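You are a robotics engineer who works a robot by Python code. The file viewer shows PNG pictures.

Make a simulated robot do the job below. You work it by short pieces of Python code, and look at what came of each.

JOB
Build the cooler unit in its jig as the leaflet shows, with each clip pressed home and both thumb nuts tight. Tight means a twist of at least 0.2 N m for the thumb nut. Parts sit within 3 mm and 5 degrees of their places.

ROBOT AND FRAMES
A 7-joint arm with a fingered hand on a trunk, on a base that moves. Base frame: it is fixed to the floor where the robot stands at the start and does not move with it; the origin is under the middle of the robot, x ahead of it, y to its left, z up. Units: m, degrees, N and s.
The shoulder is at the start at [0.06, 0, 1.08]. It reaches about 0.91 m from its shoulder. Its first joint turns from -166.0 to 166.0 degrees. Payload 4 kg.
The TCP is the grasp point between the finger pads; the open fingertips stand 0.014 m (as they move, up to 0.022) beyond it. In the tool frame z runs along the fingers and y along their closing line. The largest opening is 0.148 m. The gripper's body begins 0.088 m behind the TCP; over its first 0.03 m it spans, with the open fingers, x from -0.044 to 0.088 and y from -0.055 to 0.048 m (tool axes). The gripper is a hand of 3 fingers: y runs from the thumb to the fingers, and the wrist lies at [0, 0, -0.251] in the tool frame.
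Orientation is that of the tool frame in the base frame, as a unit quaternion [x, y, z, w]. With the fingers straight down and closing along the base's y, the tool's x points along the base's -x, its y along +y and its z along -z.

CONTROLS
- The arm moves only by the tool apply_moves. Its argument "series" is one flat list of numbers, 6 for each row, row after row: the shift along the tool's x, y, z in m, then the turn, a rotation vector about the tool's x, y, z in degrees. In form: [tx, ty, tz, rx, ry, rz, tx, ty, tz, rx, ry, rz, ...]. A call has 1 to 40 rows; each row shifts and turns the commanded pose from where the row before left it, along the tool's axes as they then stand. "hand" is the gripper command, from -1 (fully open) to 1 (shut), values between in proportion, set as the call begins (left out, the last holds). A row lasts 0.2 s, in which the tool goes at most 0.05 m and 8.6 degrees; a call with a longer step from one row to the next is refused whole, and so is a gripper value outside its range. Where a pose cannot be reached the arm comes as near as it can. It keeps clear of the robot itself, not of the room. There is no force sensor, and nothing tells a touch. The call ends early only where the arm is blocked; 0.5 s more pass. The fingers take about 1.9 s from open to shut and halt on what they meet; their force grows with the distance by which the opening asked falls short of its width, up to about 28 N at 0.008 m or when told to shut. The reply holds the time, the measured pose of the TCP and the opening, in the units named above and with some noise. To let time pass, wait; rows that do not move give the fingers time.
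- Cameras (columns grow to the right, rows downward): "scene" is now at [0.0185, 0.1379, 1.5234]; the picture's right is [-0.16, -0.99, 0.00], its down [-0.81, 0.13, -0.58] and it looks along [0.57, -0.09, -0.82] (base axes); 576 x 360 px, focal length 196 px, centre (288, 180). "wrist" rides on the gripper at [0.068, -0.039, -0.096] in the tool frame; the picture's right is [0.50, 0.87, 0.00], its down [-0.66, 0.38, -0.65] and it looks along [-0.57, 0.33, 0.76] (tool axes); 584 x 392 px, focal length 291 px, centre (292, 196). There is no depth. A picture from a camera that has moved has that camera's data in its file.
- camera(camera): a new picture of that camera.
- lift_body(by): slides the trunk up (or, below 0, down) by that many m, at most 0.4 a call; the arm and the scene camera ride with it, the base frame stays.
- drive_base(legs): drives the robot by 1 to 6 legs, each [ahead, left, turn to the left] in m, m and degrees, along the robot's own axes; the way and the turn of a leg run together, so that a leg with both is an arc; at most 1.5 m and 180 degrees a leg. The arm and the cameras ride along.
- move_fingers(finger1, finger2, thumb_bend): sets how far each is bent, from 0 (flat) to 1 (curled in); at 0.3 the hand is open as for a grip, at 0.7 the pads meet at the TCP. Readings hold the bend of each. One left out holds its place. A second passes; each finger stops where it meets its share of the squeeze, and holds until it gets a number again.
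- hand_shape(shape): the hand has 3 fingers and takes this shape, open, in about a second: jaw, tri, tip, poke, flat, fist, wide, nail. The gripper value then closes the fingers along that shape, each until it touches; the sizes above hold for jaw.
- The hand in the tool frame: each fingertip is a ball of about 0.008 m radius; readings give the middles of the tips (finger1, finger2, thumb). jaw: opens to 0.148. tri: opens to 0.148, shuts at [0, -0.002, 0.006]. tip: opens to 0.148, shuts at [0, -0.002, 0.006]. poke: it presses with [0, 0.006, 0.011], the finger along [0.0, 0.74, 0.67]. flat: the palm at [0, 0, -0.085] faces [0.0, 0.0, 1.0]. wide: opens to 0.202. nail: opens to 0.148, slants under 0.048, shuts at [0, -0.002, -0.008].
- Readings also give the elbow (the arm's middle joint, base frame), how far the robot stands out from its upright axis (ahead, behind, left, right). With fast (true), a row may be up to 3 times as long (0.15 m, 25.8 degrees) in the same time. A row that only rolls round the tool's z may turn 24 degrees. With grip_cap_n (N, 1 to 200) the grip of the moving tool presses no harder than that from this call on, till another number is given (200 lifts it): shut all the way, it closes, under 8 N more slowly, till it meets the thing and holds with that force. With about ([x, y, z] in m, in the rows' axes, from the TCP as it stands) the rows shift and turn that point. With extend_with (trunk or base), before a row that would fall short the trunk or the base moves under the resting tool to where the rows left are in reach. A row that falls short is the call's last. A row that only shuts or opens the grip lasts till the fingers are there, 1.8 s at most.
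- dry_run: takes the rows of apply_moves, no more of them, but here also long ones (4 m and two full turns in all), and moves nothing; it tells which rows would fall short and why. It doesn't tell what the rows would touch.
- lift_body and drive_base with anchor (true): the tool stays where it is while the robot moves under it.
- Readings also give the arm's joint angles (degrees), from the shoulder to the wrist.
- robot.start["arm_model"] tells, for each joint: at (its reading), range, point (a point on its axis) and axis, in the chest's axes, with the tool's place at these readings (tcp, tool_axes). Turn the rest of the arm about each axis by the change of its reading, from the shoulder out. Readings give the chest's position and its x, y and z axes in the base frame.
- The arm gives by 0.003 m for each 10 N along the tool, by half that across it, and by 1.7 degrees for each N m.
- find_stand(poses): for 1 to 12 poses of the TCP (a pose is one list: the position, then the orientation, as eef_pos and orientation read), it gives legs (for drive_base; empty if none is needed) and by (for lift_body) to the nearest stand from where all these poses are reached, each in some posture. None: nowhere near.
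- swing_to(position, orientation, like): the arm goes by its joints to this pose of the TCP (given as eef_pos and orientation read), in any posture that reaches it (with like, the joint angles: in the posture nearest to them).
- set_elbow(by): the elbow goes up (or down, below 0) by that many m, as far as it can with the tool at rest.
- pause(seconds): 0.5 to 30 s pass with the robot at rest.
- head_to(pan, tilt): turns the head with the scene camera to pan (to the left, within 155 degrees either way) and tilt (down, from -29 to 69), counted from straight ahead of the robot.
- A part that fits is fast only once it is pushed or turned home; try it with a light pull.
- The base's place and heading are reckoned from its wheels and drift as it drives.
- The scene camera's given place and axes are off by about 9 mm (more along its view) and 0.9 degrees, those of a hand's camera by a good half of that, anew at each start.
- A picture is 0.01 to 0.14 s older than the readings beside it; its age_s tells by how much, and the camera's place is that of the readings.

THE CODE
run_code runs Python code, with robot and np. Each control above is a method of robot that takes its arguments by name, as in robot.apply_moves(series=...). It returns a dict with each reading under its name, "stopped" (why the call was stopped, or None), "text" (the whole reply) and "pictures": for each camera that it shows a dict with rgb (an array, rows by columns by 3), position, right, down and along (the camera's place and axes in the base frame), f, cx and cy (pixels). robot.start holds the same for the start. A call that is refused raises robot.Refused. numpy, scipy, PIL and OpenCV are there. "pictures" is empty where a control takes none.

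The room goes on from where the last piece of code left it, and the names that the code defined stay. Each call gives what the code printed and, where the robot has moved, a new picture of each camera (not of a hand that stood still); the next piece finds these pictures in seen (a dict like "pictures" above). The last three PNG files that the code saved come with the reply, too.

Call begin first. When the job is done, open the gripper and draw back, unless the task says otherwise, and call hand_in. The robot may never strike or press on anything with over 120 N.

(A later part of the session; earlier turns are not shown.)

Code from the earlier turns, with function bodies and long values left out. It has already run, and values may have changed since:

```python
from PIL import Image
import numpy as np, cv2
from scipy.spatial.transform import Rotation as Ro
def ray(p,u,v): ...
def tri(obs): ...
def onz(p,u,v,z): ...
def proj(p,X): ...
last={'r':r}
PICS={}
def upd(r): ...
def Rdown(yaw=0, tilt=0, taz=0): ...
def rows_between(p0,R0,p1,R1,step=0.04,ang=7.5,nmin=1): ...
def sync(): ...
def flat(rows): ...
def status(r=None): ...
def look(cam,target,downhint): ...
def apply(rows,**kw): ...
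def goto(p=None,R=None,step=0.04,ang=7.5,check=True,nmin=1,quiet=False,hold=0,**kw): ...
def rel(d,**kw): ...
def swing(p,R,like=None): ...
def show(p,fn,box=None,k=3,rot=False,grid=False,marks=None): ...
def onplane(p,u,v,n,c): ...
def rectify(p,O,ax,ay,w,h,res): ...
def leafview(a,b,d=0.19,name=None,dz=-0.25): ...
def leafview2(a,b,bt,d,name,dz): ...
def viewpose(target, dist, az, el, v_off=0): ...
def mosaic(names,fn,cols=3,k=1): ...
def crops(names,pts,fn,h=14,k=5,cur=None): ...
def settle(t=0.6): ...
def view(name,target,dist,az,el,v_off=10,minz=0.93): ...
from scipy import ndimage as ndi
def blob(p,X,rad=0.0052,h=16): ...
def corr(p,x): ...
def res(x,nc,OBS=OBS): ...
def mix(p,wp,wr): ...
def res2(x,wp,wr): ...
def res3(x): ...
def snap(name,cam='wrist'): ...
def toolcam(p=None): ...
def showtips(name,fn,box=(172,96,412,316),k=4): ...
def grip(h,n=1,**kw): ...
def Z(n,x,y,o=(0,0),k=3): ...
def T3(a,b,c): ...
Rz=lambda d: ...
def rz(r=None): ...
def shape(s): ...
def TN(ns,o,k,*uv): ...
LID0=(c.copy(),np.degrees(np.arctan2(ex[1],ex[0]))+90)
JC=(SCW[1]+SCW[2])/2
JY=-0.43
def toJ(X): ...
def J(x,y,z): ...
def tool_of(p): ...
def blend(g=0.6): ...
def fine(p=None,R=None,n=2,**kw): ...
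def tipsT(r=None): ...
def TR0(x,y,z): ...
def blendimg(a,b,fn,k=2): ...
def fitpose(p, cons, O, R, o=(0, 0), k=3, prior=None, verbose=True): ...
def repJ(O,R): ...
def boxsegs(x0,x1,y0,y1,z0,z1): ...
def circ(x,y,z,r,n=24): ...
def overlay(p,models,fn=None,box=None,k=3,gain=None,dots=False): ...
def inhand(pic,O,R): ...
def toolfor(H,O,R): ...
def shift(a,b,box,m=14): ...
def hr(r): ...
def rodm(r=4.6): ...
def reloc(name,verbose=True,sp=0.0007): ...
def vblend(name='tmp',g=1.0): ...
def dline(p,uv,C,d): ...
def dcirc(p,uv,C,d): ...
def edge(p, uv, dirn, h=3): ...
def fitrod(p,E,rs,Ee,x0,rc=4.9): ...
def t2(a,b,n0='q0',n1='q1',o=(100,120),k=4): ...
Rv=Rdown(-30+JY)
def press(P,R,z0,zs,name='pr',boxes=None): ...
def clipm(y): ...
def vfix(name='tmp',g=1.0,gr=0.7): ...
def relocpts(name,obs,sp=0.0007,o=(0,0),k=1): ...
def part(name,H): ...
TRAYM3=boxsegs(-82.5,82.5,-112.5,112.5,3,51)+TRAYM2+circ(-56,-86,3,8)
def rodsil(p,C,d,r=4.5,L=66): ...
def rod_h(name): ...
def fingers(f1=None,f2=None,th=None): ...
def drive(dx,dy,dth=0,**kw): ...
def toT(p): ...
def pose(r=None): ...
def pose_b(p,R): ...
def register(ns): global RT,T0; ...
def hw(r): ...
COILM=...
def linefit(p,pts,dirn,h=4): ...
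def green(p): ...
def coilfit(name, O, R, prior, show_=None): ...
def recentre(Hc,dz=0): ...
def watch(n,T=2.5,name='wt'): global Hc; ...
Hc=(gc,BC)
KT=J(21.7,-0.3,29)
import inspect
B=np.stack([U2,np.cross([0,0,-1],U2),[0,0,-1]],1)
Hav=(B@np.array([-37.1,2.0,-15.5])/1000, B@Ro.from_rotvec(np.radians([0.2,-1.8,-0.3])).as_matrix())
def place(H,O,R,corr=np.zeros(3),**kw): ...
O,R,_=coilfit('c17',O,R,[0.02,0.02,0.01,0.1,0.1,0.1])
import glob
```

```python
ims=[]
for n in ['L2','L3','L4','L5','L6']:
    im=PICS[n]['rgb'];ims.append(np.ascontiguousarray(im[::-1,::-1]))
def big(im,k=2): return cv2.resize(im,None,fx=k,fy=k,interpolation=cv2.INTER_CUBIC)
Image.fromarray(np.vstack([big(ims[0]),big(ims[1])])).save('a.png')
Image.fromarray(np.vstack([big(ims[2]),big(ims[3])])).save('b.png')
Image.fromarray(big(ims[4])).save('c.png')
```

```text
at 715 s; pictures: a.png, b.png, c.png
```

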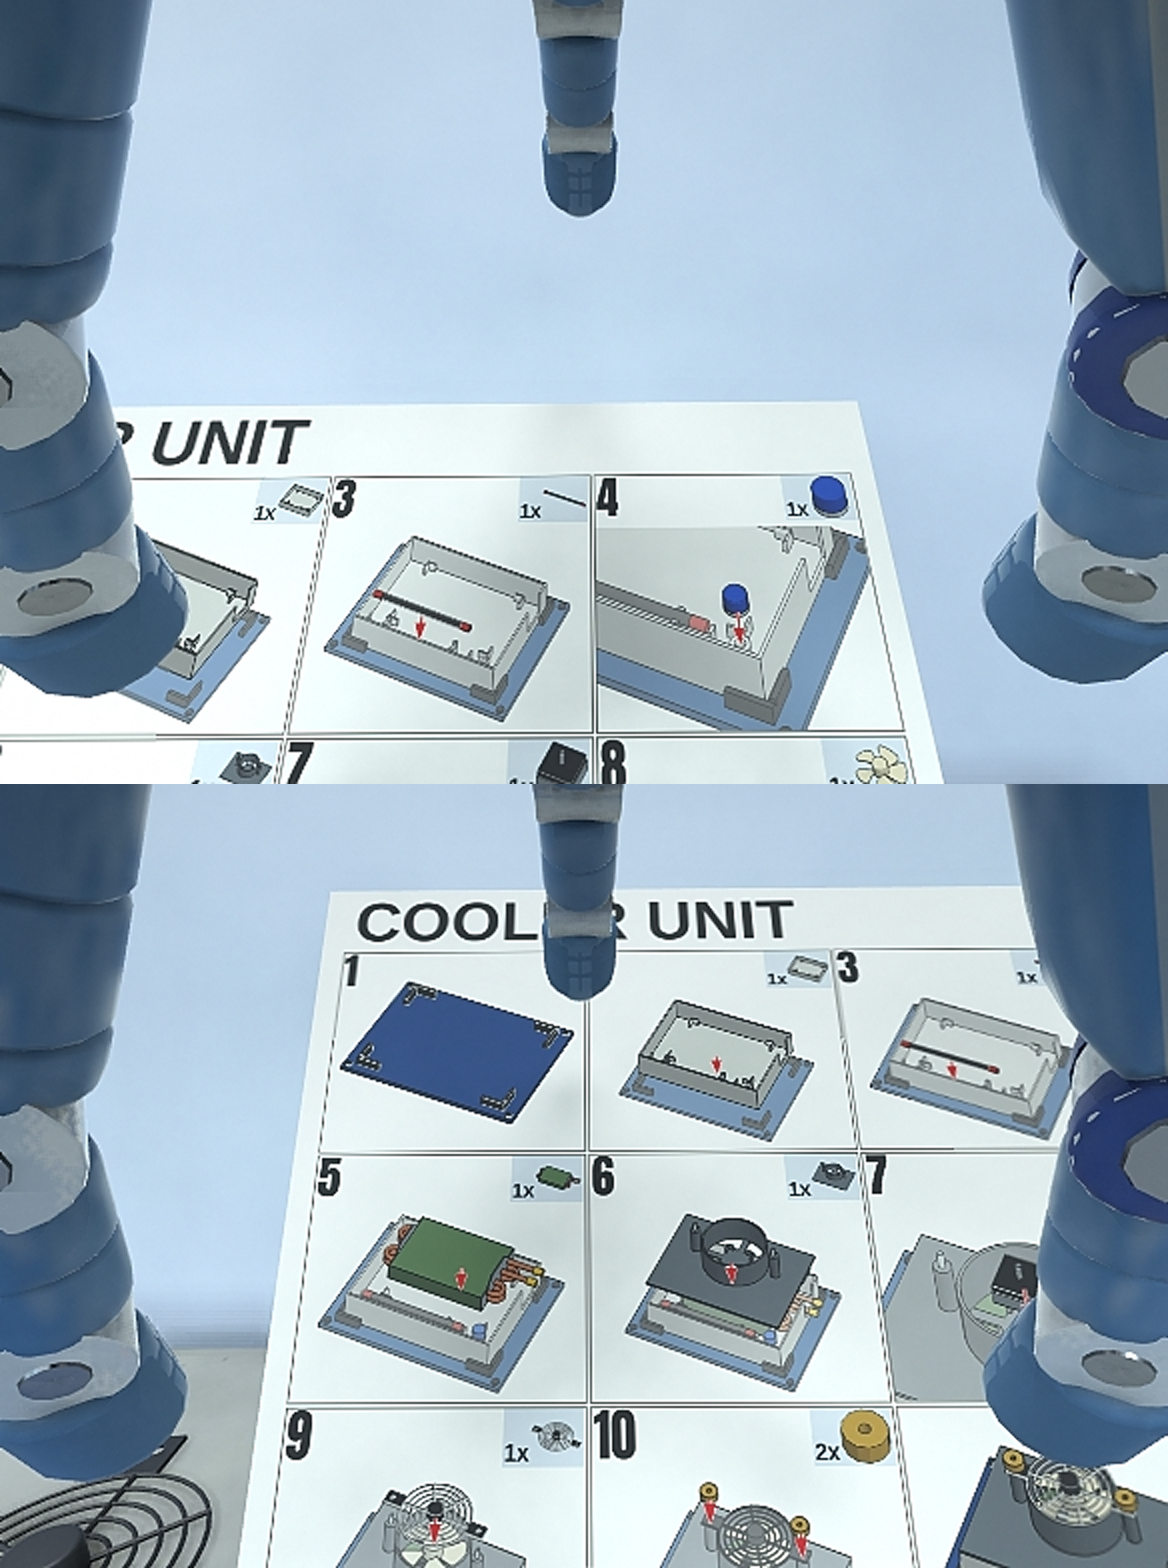

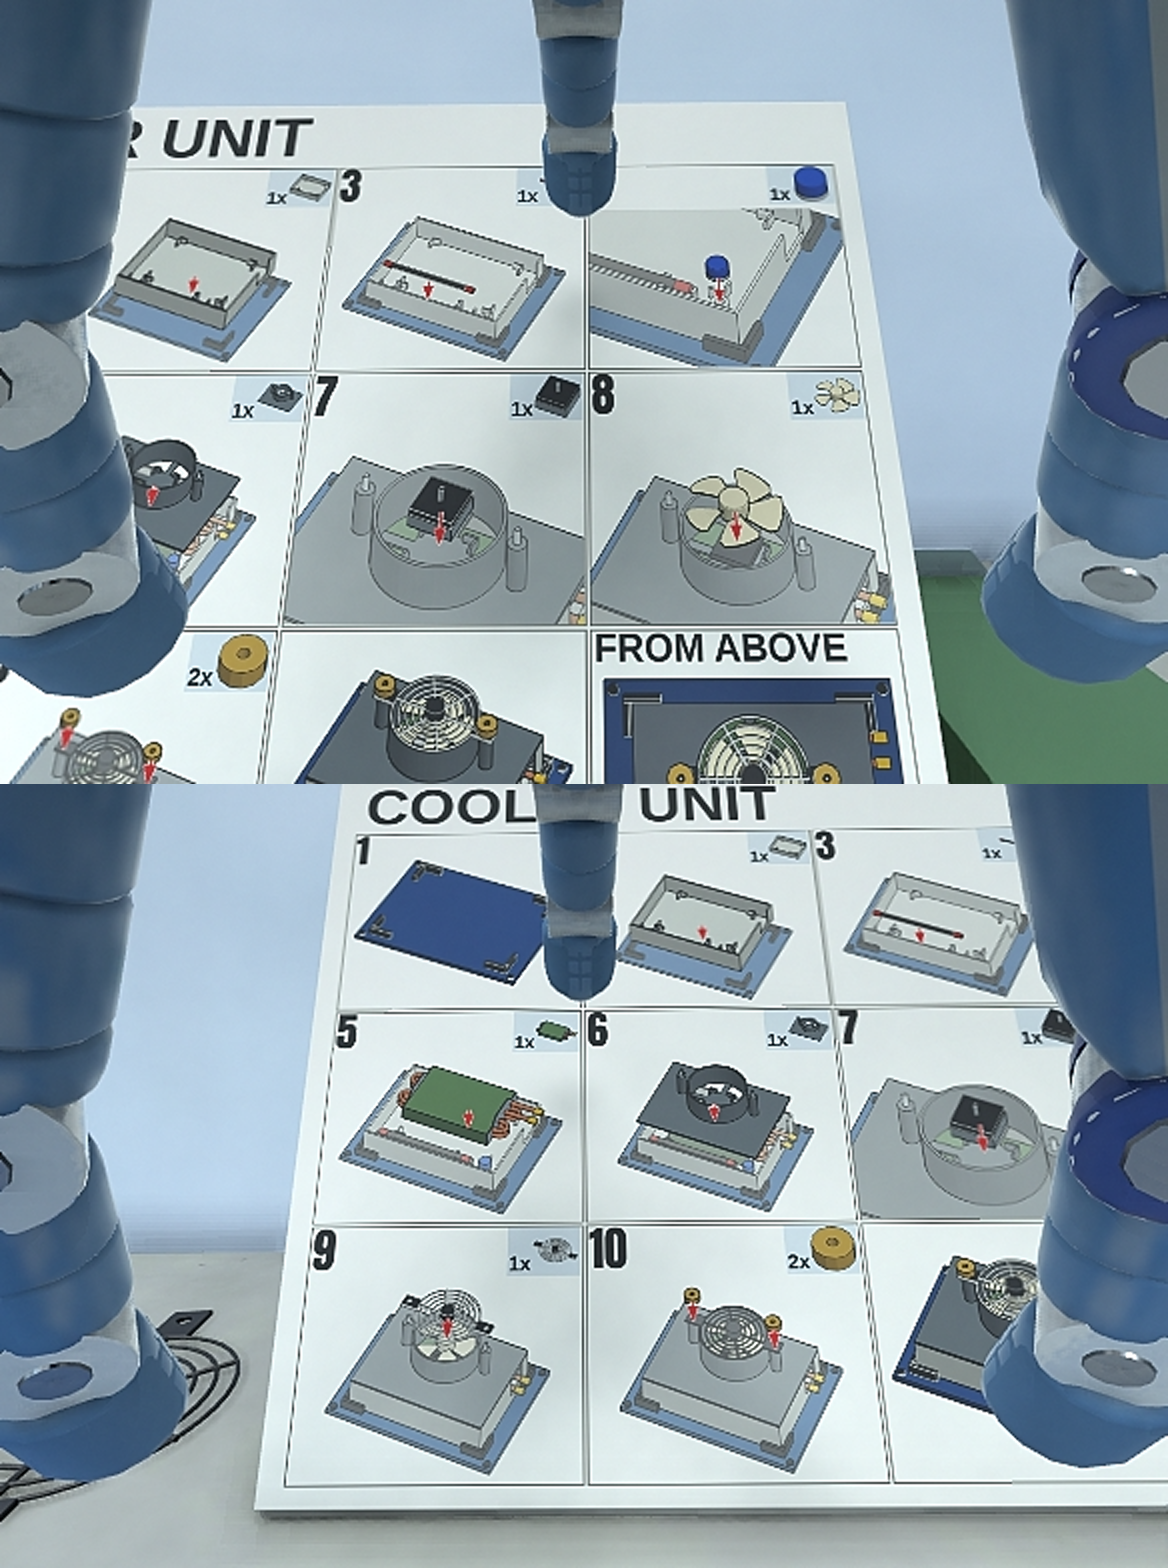

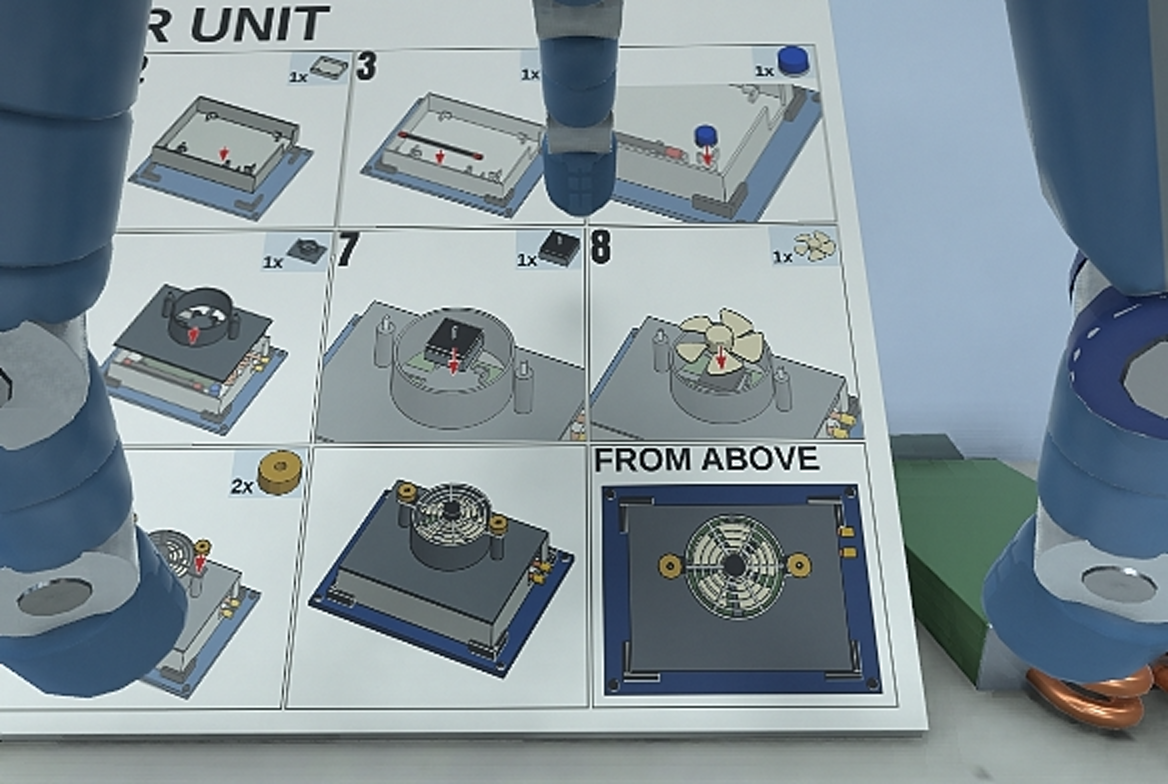

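```python
goto(J(60,0,190),Rv,quiet=True);settle(0.8);snap('o1')
O,R,_=coilfit('o1',KT,Rz(JY),[0.02,0.02,0.01,0.1,0.1,0.1]);repJ(O,R)
goto(J(-10,0,170),Rv,quiet=True);settle(0.8);snap('o2')
O,R,_=coilfit('o2',KT,Rz(JY),[0.02,0.02,0.01,0.1,0.1,0.1]);repJ(O,R)
overlay('o2',[(COILM,KT,Rz(JY)),(TRAYM3,JC,Rz(JY))],'a.png',dots=True,k=3,box=(100,0,490,260))
```

```text
o1 22 pts med res 0.19 | in hand (back,left,up) mm [ -38.8    1.9 -154.2] deg [-0.1  5.7 -0.3]
in jig frame [21.5  0.4 34.4] rot [-0.5   5.78 -0.14]
o2 32 pts med res 0.12 | in hand (back,left,up) mm [  31.     2.  -138.8] deg [ 0.5  0.9 -0.1]
in jig frame [22.3 -0.6 29.8] rot [ 0.11  0.91 -0.04]
at 718 s; pictures: scene, wrist, a.png
```

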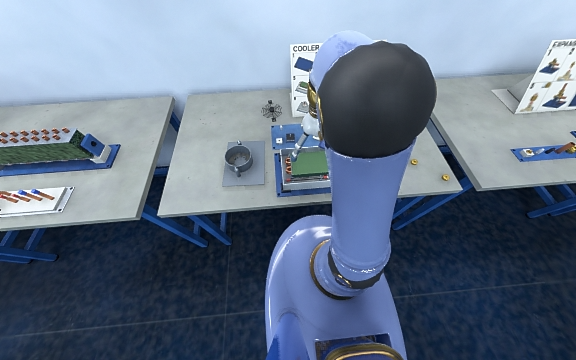

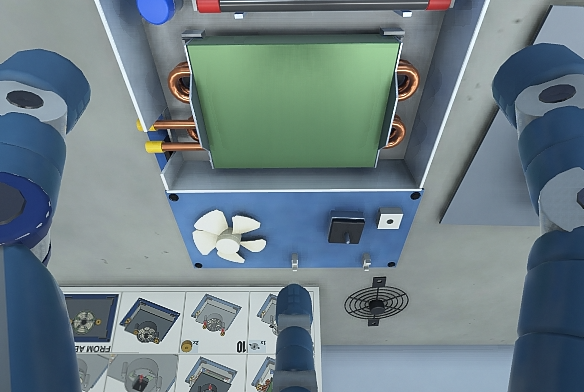

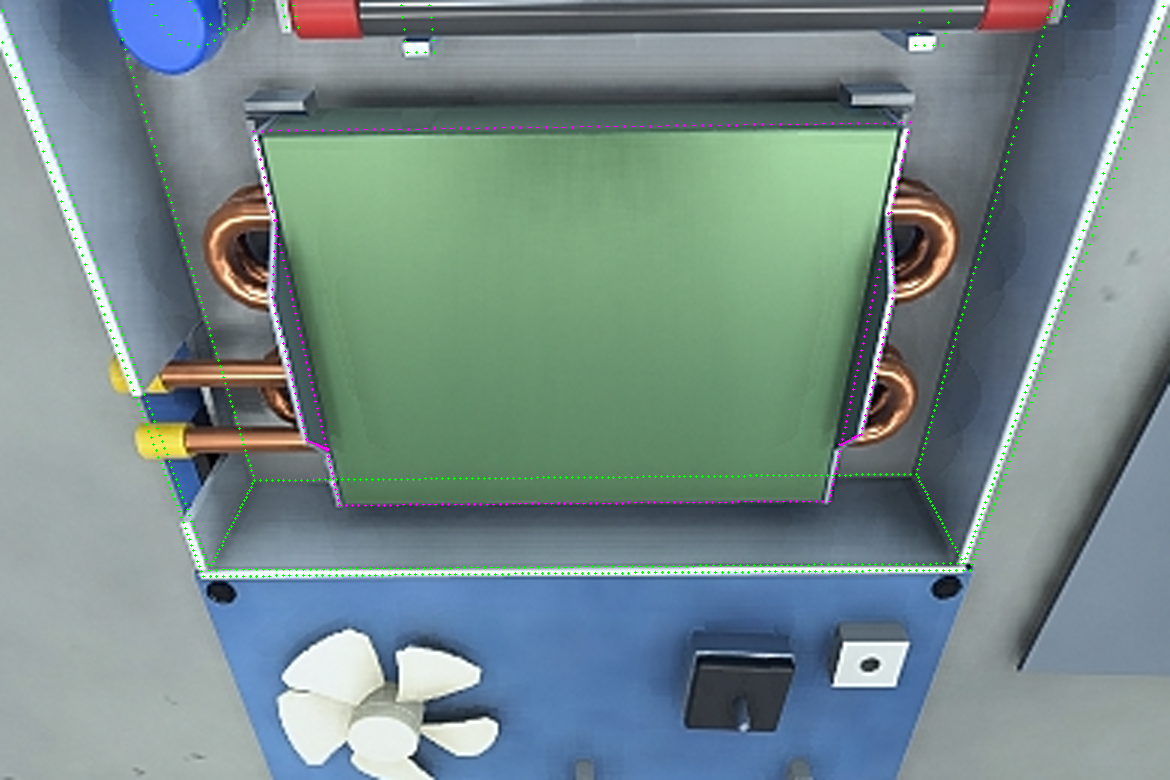

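```python
grip(1,grip_cap_n=200)
goto(J(21.7,0,80),Rv,quiet=True)
ns=press((21.7,0),Rv,50,[46,43,40,37,35],'pc')
goto(J(21.7,0,60),Rv,step=0.008,quiet=True);settle(0.5);snap('pcE')
for n in ['pc0','pc46','pc40','pc35','pcE']:
    O,R,_=coilfit(n,KT,Rz(JY),[0.02,0.02,0.01,0.1,0.1,0.1]);repJ(O,R)
goto(J(-10,0,170),Rv,quiet=True);grip(-1);settle(0.8);snap('o3')
overlay('o3',[(COILM,KT,Rz(JY)),(TRAYM3,JC,Rz(JY))],'a.png',dots=True,k=3,box=(100,0,490,260))
```

```text
46 tool z 45.6 err [ 0.9  1.1 -0.4] r [5.1 6.1 5.1] z [5.5 6.8 6.3]
43 tool z 45.2 err [0.3 0.5 2.2] r [5.1 6.1 5.1] z [5.5 6.8 6.3]
40 tool z 44.3 err [0.1 0.5 4.3] r [4.7 6.1 5.1] z [6.2 6.8 6.3]
37 tool z 44.6 err [0.1 0.4 7.6] r [4.7 5.4 5.1] z [6.2 6.6 6.3]
35 tool z 44.5 err [0.1 0.5 9.5] r [4.8 5.4 5.1] z [6.3 6.6 6.3]
pc0 18 pts med res 1.10 | in hand (back,left,up) mm [ -6.3  -0.4 -18.9] deg [-0.3 -2.8 -3.4]
in jig frame [16.6  0.2 30.3] rot [-0.74 -2.72 -3.28]
pc46 15 pts med res 0.14 | in hand (back,left,up) mm [  1.    0.1 -16.8] deg [ 0.2  0.8 -0.1]
in jig frame [23.6  1.1 28.8] rot [-0.15  0.83  0.01]
pc40 14 pts med res 0.38 | in hand (back,left,up) mm [  0.7   1.2 -16. ] deg [-1.9  0.1 -1.3]
in jig frame [22.5  1.6 28.3] rot [-2.09  0.1  -1.24]
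pc35 18 pts med res 0.22 | in hand (back,left,up) mm [  3.   -0.9 -16.5] deg [0.7 2.  0.8]
in jig frame [24.9 -0.5 28. ] rot [0.49 1.83 0.96]
pcE 13 pts med res 0.10 | in hand (back,left,up) mm [ -0.4   0.3 -31.5] deg [-0.3  0.3  0.3]
in jig frame [22.7  0.5 29. ] rot [-0.58  0.28  0.07]
at 736 s; pictures: scene, wrist, a.png
```

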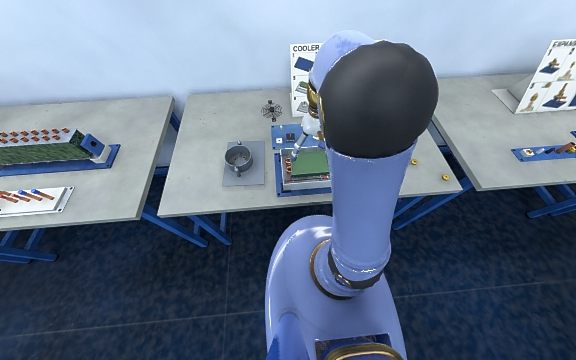

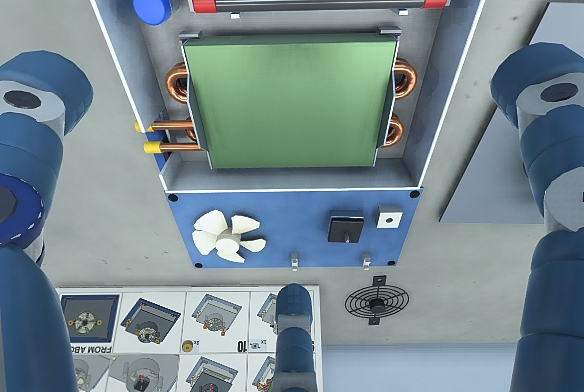

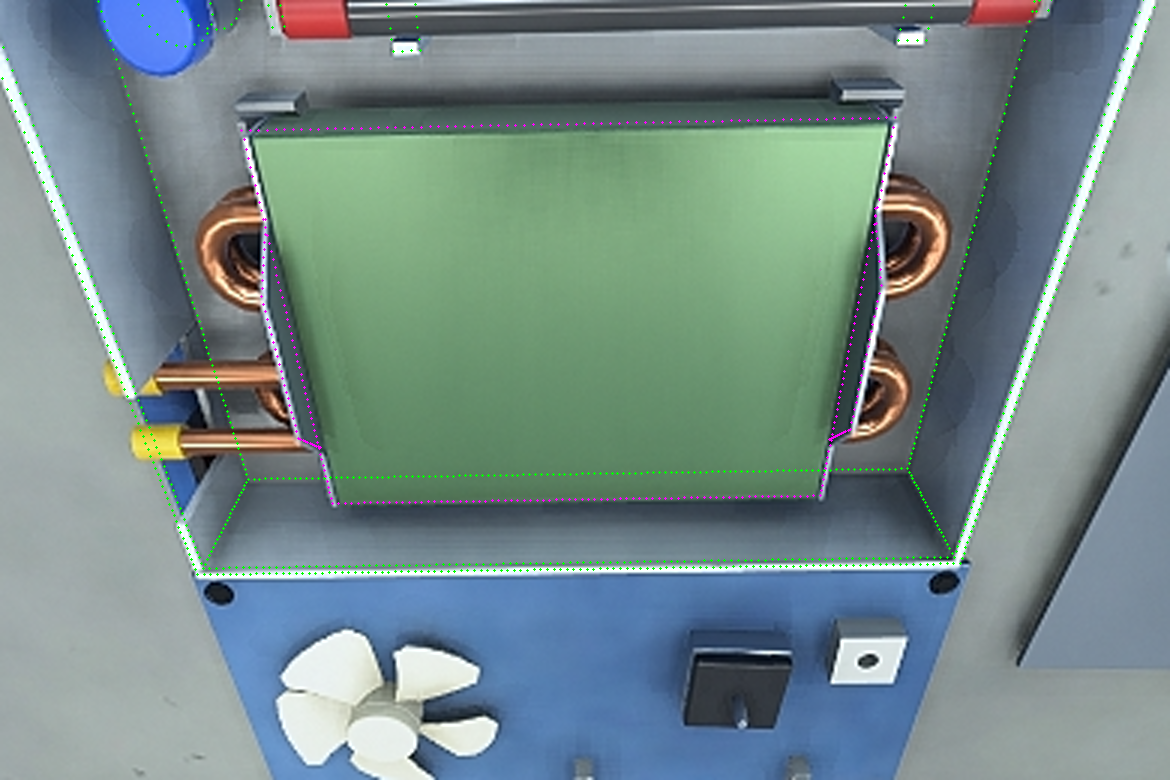

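```python
print(LID0);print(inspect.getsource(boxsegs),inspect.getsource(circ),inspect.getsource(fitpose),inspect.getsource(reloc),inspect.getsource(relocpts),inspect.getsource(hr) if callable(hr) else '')
print(TRAYM3[:30])
LO=np.array([0.6273,0.2824,0.8286]);LR=Rz(87.3)
RC=LO+LR@np.array([0.02,0,0])
goto(RC+[0,-0.04,0.17],Rdown(57.3));settle(0.8);snap('e0')
print(last['r']['text'])
```

```text
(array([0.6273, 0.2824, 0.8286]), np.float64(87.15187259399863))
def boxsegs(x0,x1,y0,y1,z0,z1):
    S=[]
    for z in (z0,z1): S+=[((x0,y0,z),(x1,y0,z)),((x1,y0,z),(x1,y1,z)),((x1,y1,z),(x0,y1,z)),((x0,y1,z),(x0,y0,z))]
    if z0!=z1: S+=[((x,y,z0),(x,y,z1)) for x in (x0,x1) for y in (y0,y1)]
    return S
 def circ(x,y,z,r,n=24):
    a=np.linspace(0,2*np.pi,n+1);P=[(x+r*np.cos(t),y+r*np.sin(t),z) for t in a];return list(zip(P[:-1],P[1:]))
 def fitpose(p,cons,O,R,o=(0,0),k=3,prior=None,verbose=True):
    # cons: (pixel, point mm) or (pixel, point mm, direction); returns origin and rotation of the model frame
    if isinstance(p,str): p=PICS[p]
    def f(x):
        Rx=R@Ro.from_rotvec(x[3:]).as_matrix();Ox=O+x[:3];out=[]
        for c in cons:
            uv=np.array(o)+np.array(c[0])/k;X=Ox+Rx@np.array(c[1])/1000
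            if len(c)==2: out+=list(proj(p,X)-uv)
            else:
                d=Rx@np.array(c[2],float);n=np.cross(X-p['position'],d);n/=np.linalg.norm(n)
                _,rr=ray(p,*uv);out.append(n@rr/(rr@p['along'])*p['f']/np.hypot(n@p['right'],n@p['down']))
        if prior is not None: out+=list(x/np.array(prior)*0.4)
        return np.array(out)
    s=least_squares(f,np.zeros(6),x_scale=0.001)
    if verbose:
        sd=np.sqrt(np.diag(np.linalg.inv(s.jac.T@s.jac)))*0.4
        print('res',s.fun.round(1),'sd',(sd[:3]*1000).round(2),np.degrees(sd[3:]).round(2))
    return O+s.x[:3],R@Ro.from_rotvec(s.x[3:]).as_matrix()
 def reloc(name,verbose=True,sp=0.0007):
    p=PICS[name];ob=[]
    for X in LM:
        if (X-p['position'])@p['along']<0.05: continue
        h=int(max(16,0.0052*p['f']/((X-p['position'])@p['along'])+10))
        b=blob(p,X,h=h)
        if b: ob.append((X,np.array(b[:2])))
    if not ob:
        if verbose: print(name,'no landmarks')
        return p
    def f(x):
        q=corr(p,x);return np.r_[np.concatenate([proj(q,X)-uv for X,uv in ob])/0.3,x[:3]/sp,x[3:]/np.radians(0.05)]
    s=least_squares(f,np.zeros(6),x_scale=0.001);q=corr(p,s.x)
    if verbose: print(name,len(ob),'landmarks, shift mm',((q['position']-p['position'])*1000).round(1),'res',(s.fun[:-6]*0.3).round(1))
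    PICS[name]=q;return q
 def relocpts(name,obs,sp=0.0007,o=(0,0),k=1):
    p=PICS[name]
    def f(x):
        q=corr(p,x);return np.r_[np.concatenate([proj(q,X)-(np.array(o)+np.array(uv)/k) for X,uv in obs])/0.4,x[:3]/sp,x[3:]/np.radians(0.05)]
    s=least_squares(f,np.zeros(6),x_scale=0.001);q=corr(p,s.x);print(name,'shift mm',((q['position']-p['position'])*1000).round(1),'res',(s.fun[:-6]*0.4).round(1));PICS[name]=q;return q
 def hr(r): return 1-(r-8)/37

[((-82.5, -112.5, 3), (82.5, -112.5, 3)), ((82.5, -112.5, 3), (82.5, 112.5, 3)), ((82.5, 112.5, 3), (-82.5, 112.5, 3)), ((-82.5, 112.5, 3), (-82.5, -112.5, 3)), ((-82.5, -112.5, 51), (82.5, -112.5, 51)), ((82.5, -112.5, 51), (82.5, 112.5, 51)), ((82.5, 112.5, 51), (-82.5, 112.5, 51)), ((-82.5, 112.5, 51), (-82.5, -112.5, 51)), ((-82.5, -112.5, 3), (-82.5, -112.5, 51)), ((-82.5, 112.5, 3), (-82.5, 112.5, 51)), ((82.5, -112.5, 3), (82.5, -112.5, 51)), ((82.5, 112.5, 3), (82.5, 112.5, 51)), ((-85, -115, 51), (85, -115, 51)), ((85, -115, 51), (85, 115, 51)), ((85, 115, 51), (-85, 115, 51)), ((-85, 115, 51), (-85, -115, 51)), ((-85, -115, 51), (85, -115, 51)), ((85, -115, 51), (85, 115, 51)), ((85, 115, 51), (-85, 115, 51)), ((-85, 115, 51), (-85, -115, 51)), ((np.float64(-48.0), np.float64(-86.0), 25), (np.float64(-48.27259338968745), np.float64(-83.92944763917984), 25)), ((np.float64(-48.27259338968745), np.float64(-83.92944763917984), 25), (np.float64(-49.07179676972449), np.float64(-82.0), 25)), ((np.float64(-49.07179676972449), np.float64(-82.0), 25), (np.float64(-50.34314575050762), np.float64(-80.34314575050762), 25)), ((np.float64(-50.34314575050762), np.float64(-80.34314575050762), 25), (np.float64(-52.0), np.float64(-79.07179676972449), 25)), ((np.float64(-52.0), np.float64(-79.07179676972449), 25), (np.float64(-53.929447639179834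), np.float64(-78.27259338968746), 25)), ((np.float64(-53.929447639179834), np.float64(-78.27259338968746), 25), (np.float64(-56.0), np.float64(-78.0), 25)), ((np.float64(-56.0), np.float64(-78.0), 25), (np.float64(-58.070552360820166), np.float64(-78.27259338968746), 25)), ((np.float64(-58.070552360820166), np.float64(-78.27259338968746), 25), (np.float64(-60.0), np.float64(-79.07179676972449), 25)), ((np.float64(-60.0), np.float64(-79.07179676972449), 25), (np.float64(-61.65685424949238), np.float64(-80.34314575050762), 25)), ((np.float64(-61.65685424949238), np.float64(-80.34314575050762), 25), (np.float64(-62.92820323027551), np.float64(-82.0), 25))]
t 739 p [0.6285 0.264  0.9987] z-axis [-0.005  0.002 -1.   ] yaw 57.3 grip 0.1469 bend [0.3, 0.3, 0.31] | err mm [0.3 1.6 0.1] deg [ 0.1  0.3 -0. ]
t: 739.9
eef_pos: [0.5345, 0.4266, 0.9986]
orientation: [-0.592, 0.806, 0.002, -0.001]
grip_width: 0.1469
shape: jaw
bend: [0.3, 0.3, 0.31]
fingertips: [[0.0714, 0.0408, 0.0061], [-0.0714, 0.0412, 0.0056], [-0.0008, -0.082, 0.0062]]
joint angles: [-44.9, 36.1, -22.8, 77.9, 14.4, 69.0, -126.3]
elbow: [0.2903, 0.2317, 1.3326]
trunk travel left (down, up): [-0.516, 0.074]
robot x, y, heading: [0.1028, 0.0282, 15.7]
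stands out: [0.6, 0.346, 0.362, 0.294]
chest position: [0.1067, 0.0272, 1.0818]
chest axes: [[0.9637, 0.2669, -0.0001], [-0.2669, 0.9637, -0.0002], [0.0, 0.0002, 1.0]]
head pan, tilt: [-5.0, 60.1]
at 740 s; pictures: scene, wrist
```

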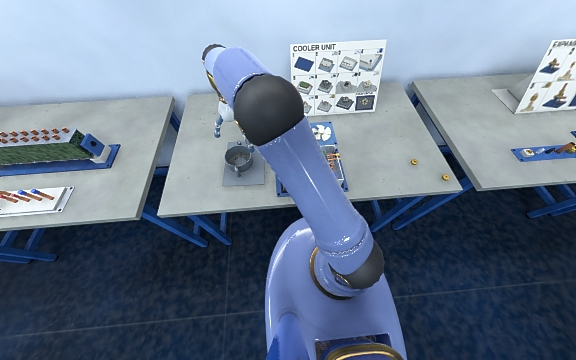

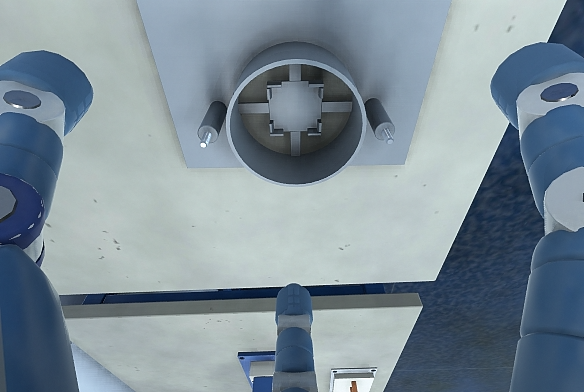

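```python
LIDM=boxsegs(-85,85,-115,115,0,0)+circ(20,0,47,55,48)+circ(20,0,47,52,48)+circ(20,70,46.5,8)+circ(20,-70,46.5,8)+circ(20,70,62,2.5,12)+circ(20,-70,62,2.5,12)+boxsegs(-4,44,-24,24,8.5,8.5)
overlay('e0',[(LIDM,LO,LR)],'a.png',dots=True,k=3,box=(120,0,470,220))
goto(RC+[0,-0.03,0.09],Rdown(57.3),quiet=True);settle(0.8);snap('e1')
overlay('e1',[(LIDM,LO,LR)],'b.png',dots=True,k=3,box=(80,0,500,260))
```

```text
at 742 s; pictures: scene, wrist, a.png, b.png
```

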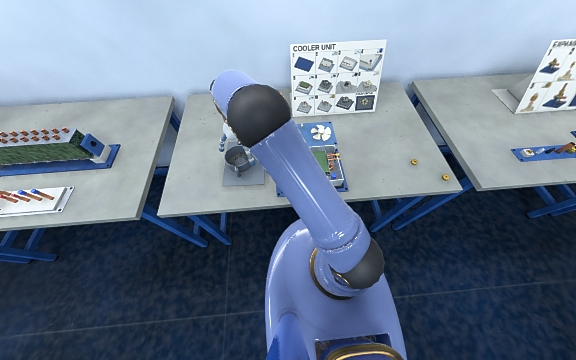

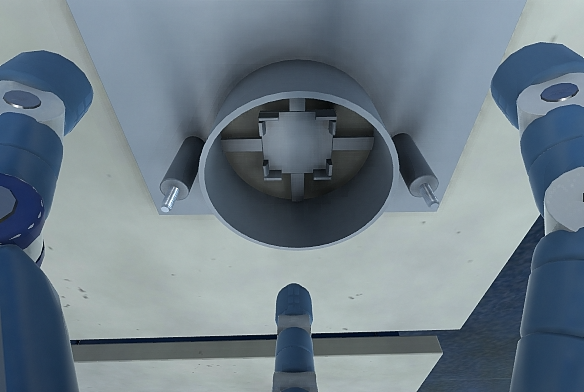

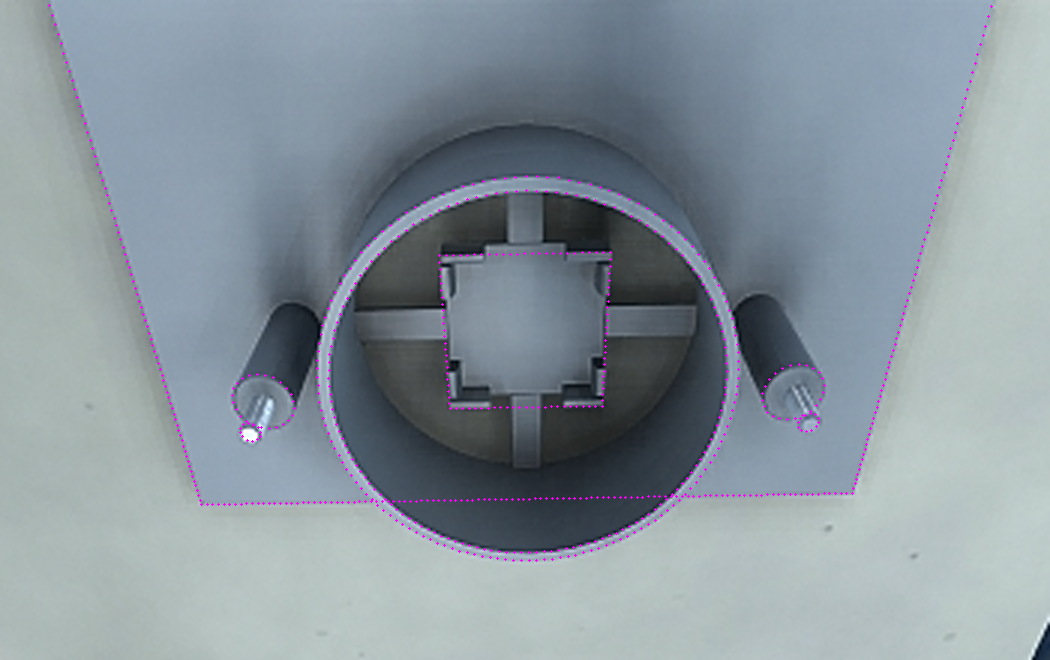

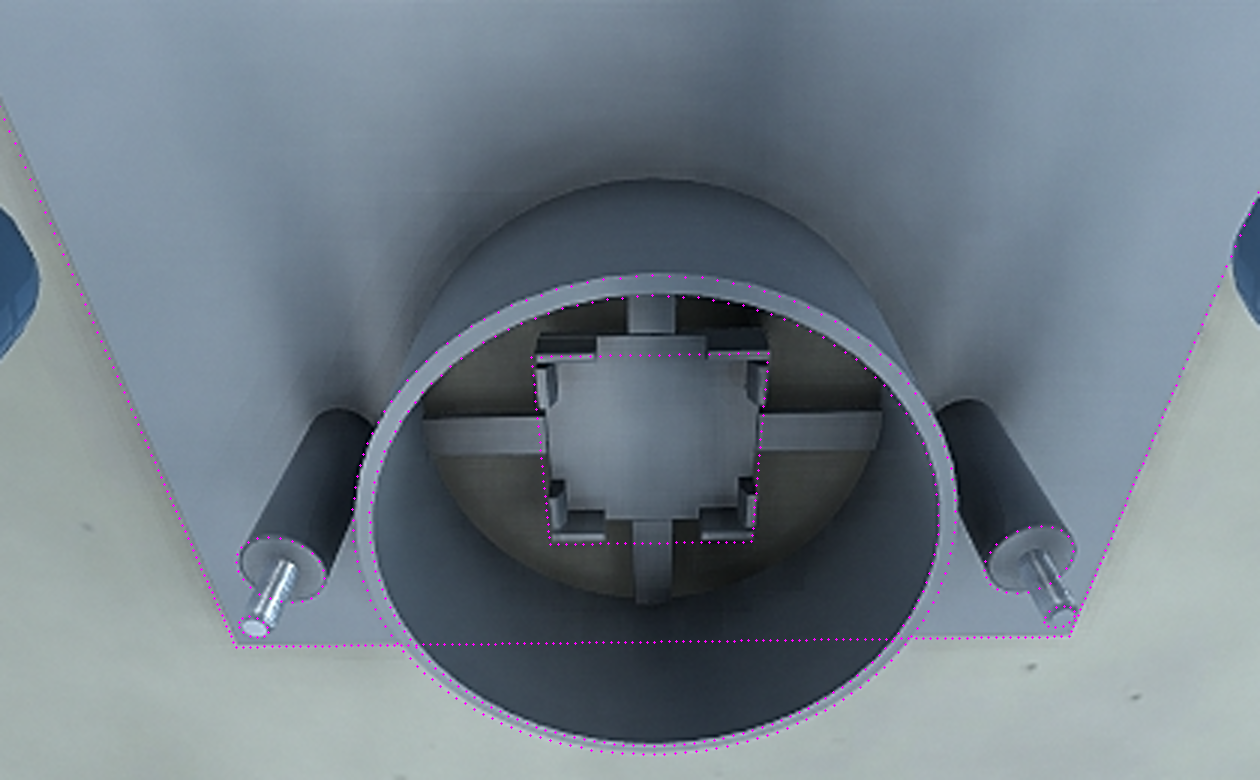

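```python
def track(name,E,O,R,prior=(0.01,0.01,0.01,0.05,0.05,0.05),hs=(6,3,2),thr=6,quiet=False,mask=None):
    # E: list of (point mm, direction, outward normal, polarity: +1 brighter outward, -1 darker outward, 0 any)
    p=PICS[name];im=ndi.gaussian_filter(p['rgb'].astype(float),(0.5,0.5,0))
    for h in hs:
        cons=[]
        for P,dv,out,pol in E:
            X=O+R@np.array(P)/1000
            if (X-p['position'])@p['along']<0.02: continue
            uv=proj(p,X);dd=proj(p,X+R@np.array(dv,float)*0.001)-uv;n=np.array([-dd[1],dd[0]])/np.linalg.norm(dd)
            if n@(proj(p,X+R@np.array(out,float)*0.001)-uv)<0: n=-n
            if not(3<uv[0]<581 and 3<uv[1]<389): continue
            if mask is not None and mask[int(uv[1]),int(uv[0])]: continue
            t=np.arange(-h,h+.01,0.1);Pp=uv+t[:,None]*n-0.5
            v=np.stack([ndi.map_coordinates(im[...,c],[Pp[:,1],Pp[:,0]],order=1,mode='nearest') for c in range(3)],1)
            g=np.gradient(ndi.gaussian_filter1d(v,4,axis=0,mode='nearest'),axis=0)*10
            s=np.linalg.norm(g,axis=1)/1.732 if pol==0 else pol*g.mean(1)
            i=s.argmax()
            if s[i]<thr or i<2 or i>len(t)-3: continue
            cons.append((uv+t[i]*n,P,dv))
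        def resid(O2,R2):
            res=[]
            for c in cons:
                X=O2+R2@np.array(c[1])/1000;a=proj(p,X);dd=proj(p,X+R2@np.array(c[2],float)*0.001)-a;dd/=np.linalg.norm(dd);e=c[0]-a;res.append(abs(dd[0]*e[1]-dd[1]*e[0]))
            return np.array(res)
        for it in range(2):
            O2,R2=fitpose(p,cons,O,R,k=1,prior=prior,verbose=False);res=resid(O2,R2)
            cons=[c for c,e in zip(cons,res) if e<max(0.7,2.5*np.median(res))]
        O,R=fitpose(p,cons,O,R,k=1,prior=prior,verbose=False)
    if not quiet: print(name,len(cons),'of',len(E),'med res %.2f'%np.median(resid(O,R)),end=' | ')
    return O,R
def Eline(a,b,out,pol,n): 
    a=np.array(a,float);b=np.array(b,float);d=(b-a)/np.linalg.norm(b-a);return [(P,d,out,pol) for P in np.linspace(a,b,n)]
def Ecirc(x,y,z,r,pol,a0,a1,n):
    return [((x+r*np.cos(t),y+r*np.sin(t),z),(-np.sin(t),np.cos(t),0),(np.cos(t),np.sin(t),0),pol) for t in np.radians(np.linspace(a0,a1,n))]
LIDE=Eline((-80,115,0),(80,115,0),(0,1,0),0,20)+Eline((-80,-115,0),(80,-115,0),(0,-1,0),0,20)+Eline((85,-110,0),(85,-70,0),(1,0,0),0,8)+Eline((85,110,0),(85,70,0),(1,0,0),0,8)+Ecirc(20,0,47,52,1,0,350,36)+Ecirc(20,0,47,55,-1,100,260,16)
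def rep(O,R): print(O.round(4),np.degrees(Ro.from_matrix(R).as_euler('xyz')).round(2))
for n in ('e0','e1'): rep(*track(n,LIDE,LO,LR))
RC=LO+LR@np.array([0.02,0,0])
goto(RC+[0,0,0.075],Rdown(57.3),quiet=True);goto(RC+[0,0,0.027],Rdown(57.3),step=0.012);settle(0.6);snap('e2')
O,R=track('e2',LIDE,LO,LR);rep(O,R)
overlay('e2',[(LIDM,O,R)],'a.png',dots=True,k=2)
```

```text
e0 97 of 108 med res 0.12 | [0.627  0.2827 0.8285] [ 0.24 -0.07 87.4 ]
e1 96 of 108 med res 0.17 | [0.6268 0.2825 0.8277] [ 0.2  -0.07 87.47]
t 743 p [0.6303 0.3028 0.8557] z-axis [ 0.001 -0.002 -1.   ] yaw 57.1 grip 0.1469 bend [0.3, 0.3, 0.31] | err mm [2.  0.4 0.1] deg [-0.1 -0.  -0.2]
e2 61 of 108 med res 0.19 | [0.6266 0.2821 0.8289] [-0.02  0.01 87.18]
at 744 s; pictures: scene, wrist, a.png
```

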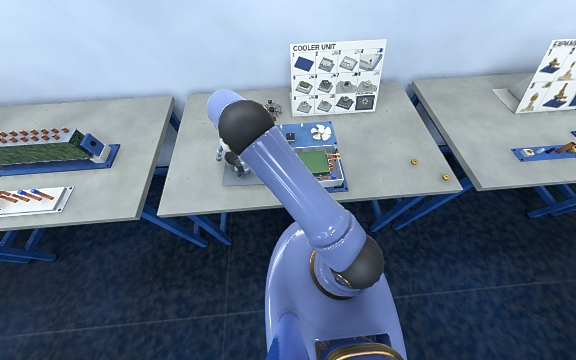

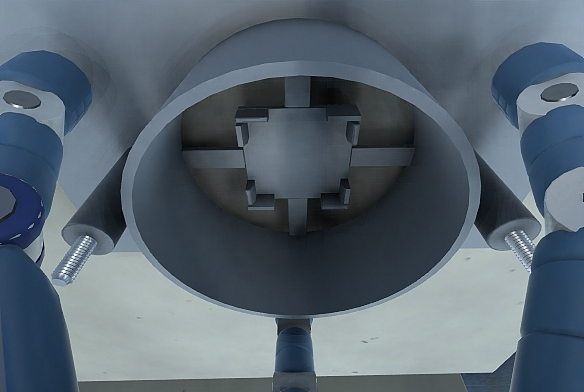

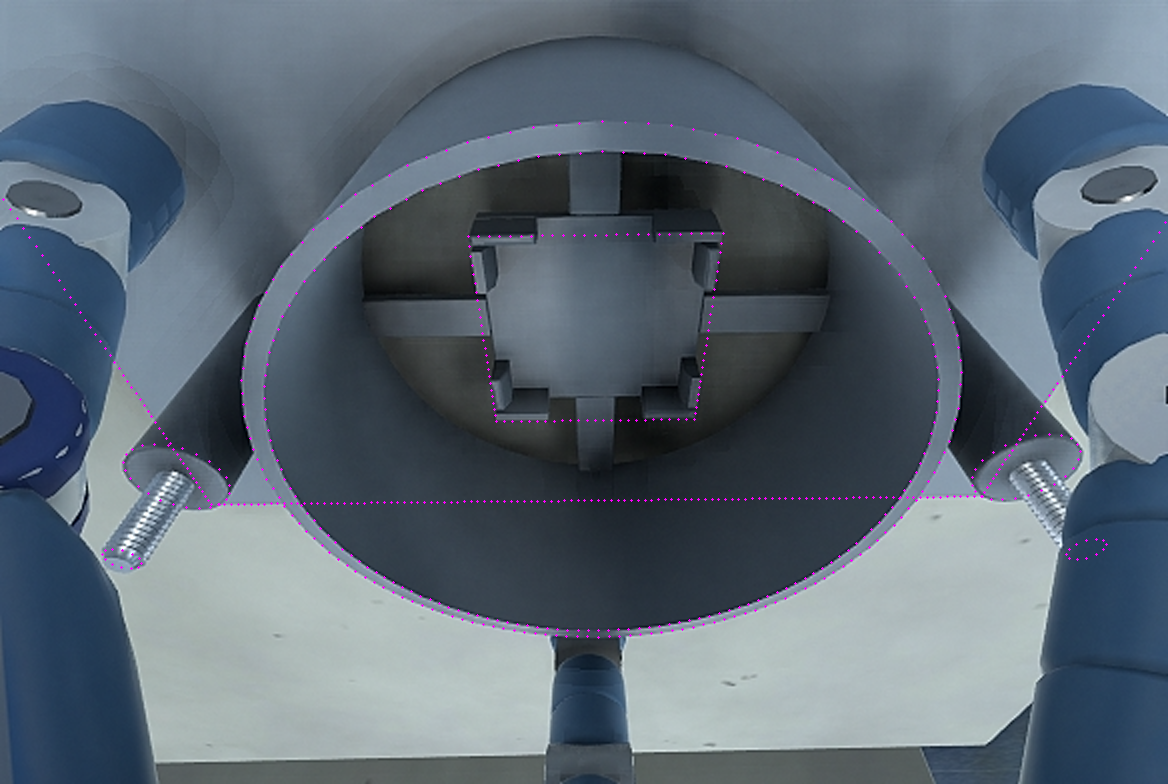

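```python
LO=np.array([0.6268,0.2823,0.8286]);LR=Rz(87.3);RC=LO+LR@np.array([0.02,0,0])
goto(RC+[-0.001,0,0.034],Rdown(57.3),step=0.012);settle(0.3)
grip(hr(68));print(rz())
grip(hr(48),grip_cap_n=200);settle(0.6);print(rz());snap('e3')
O,R=track('e3',LIDE,LO,LR);rep(O,R)
def inh(name,O,R):
    t,Q=tool_of(name);H=(Q.T@(O-t),Q.T@R)
    print('in hand mm',(B.T@H[0]*1000).round(1),'deg',np.degrees(Ro.from_matrix(B.T@H[1]).as_rotvec()).round(2));return H
Hl=inh('e3',O,R)
rel([0,0,0.012],step=0.004,quiet=True);settle(0.8);snap('e4');print(rz())
O,R=track('e4',LIDE,*part('e4',Hl),hs=(10,4,2));rep(O,R);Hl=inh('e4',O,R)
overlay('e4',[(LIDM,O,R)],'a.png',dots=True,k=2)
```

```text
t 745 p [0.6286 0.3034 0.8609] z-axis [ 0.002  0.001 -1.   ] yaw 57.1 grip 0.1469 bend [0.3, 0.3, 0.31] | err mm [ 1.9  1.1 -1.7] deg [ 0.  -0.1 -0.2]
Traceback (most recent call last):
  File "code105", line 2, in <module>
    goto(RC+[-0.001,0,0.034],Rdown(57.3),step=0.012);settle(0.3)
                                                     ~~~~~~^^^^^
  File "code15", line 3, in settle
    upd(robot.pause(seconds=t))
        ~~~~~~~~~~~^^^^^^^^^^^
Refused: 0.3 is not a number from 0.5 to 30
at 745 s; pictures: scene, wrist
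```

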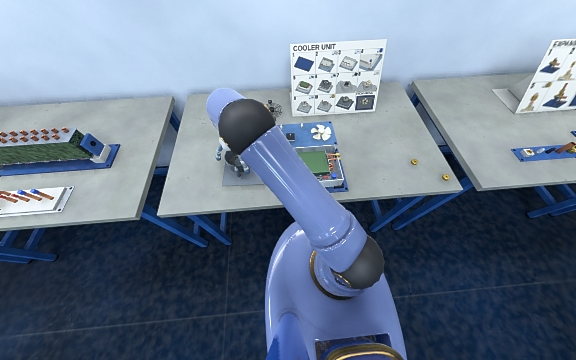

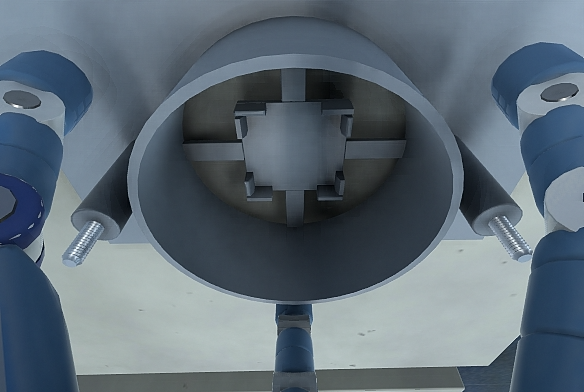

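```python
grip(hr(68));print(rz())
grip(hr(48),grip_cap_n=200);settle(0.6);print(rz());snap('e3')
O,R=track('e3',LIDE,LO,LR);rep(O,R)
def inh(name,O,R):
    t,Q=tool_of(name);H=(Q.T@(O-t),Q.T@R)
    print('in hand mm',(B.T@H[0]*1000).round(1),'deg',np.degrees(Ro.from_matrix(B.T@H[1]).as_rotvec()).round(2));return H
Hl=inh('e3',O,R)
rel([0,0,0.012],step=0.004,quiet=True);settle(0.8);snap('e4');print(rz())
O,R=track('e4',LIDE,*part('e4',Hl),hs=(10,4,2));rep(O,R);Hl=inh('e4',O,R)
overlay('e4',[(LIDM,O,R)],'a.png',dots=True,k=2)
```

```text
r [67.9 68.4 67.8] z [5.7 6.3 6.1]
r [58.8 58.7 60. ] z [6.8 5.7 5.7]
e3 60 of 108 med res 0.18 | [0.6284 0.2824 0.8292] [ 0.13  0.05 87.27]
in hand mm [-20.1  -0.3 -33.2] deg [0.35 0.03 0.19]
r [58.8 59.5 60. ] z [6.8 5.6 5.7]
e4 61 of 108 med res 0.12 | [0.628  0.2824 0.8399] [-0.13  0.04 87.29]
in hand mm [-20.    0.1 -33.2] deg [ 0.17 -0.03  0.21]
at 750 s; pictures: scene, wrist, a.png
```

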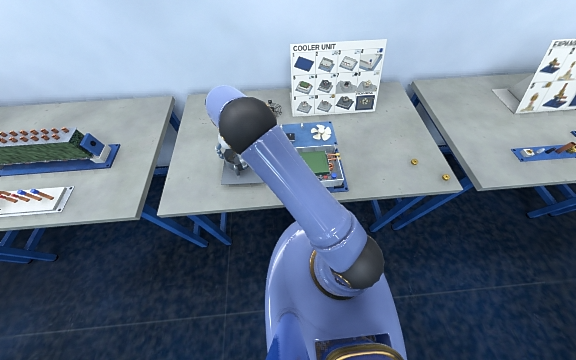

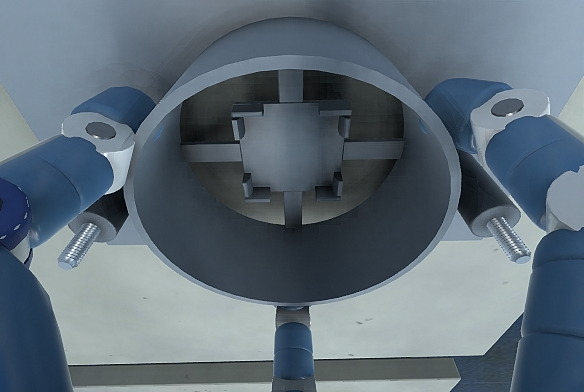

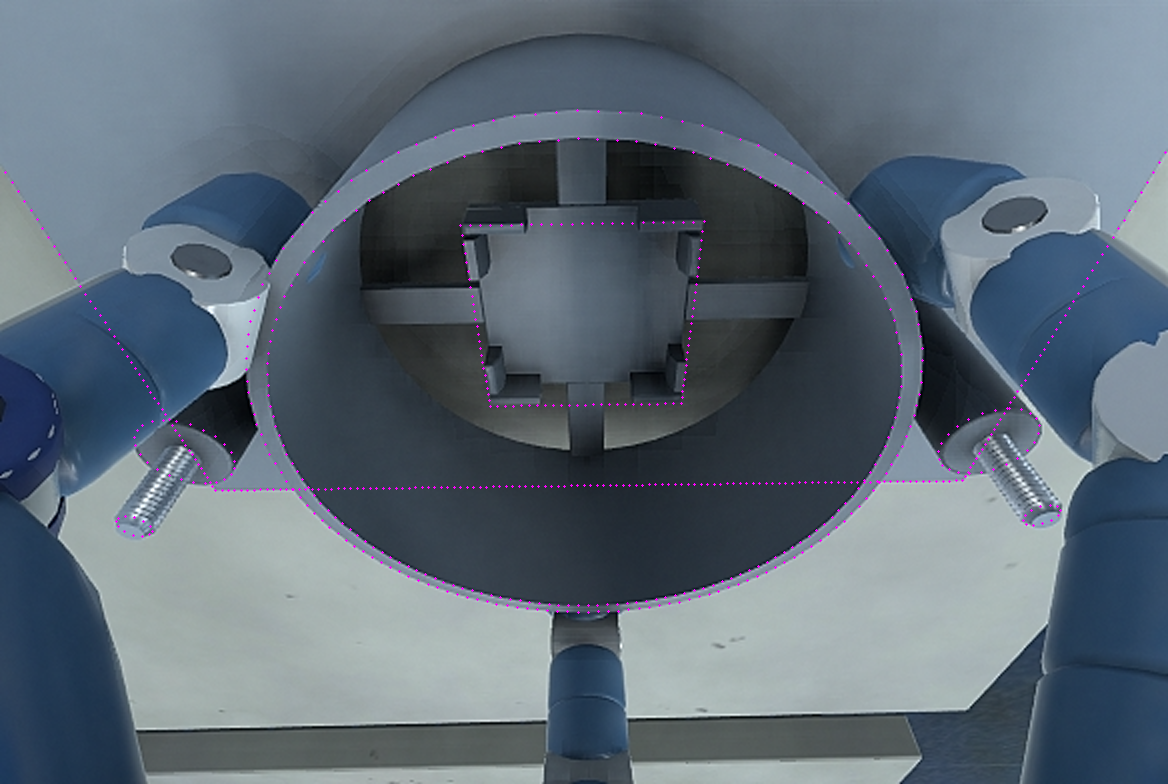

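```python
rel([0,0,0.10],step=0.02,quiet=True)
LT=J(0,0,53.6)
t,Q=toolfor(Hl,LT+[0,0,0.06],Rz(JY))
goto(t,Q,step=0.02,ang=5);settle(0.8);snap('e5')
O,R=track('e5',LIDE,*part('e5',Hl),hs=(6,3,2));repJ(O,R);Hl=inh('e5',O,R)
overlay('e5',[(LIDM,O,R),(TRAYM3[:20],JC,Rz(JY))],'a.png',dots=True,k=2)
```

```text
t 755 p [0.5755 0.0129 0.9745] z-axis [ 0.    -0.004 -1.   ] yaw -30.8 grip 0.1018 bend [0.42, 0.42, 0.43] | err mm [ 0.8  1.5 -0.3] deg [-0.1 -0.  -0.1]
e5 61 of 108 med res 0.13 | in jig frame [  2.5   1.  114.1] rot [-0.31  0.   -0.1 ]
in hand mm [-19.2   1.  -33.4] deg [ 0.25 -0.12  0.19]
at 756 s; pictures: scene, wrist, a.png
```

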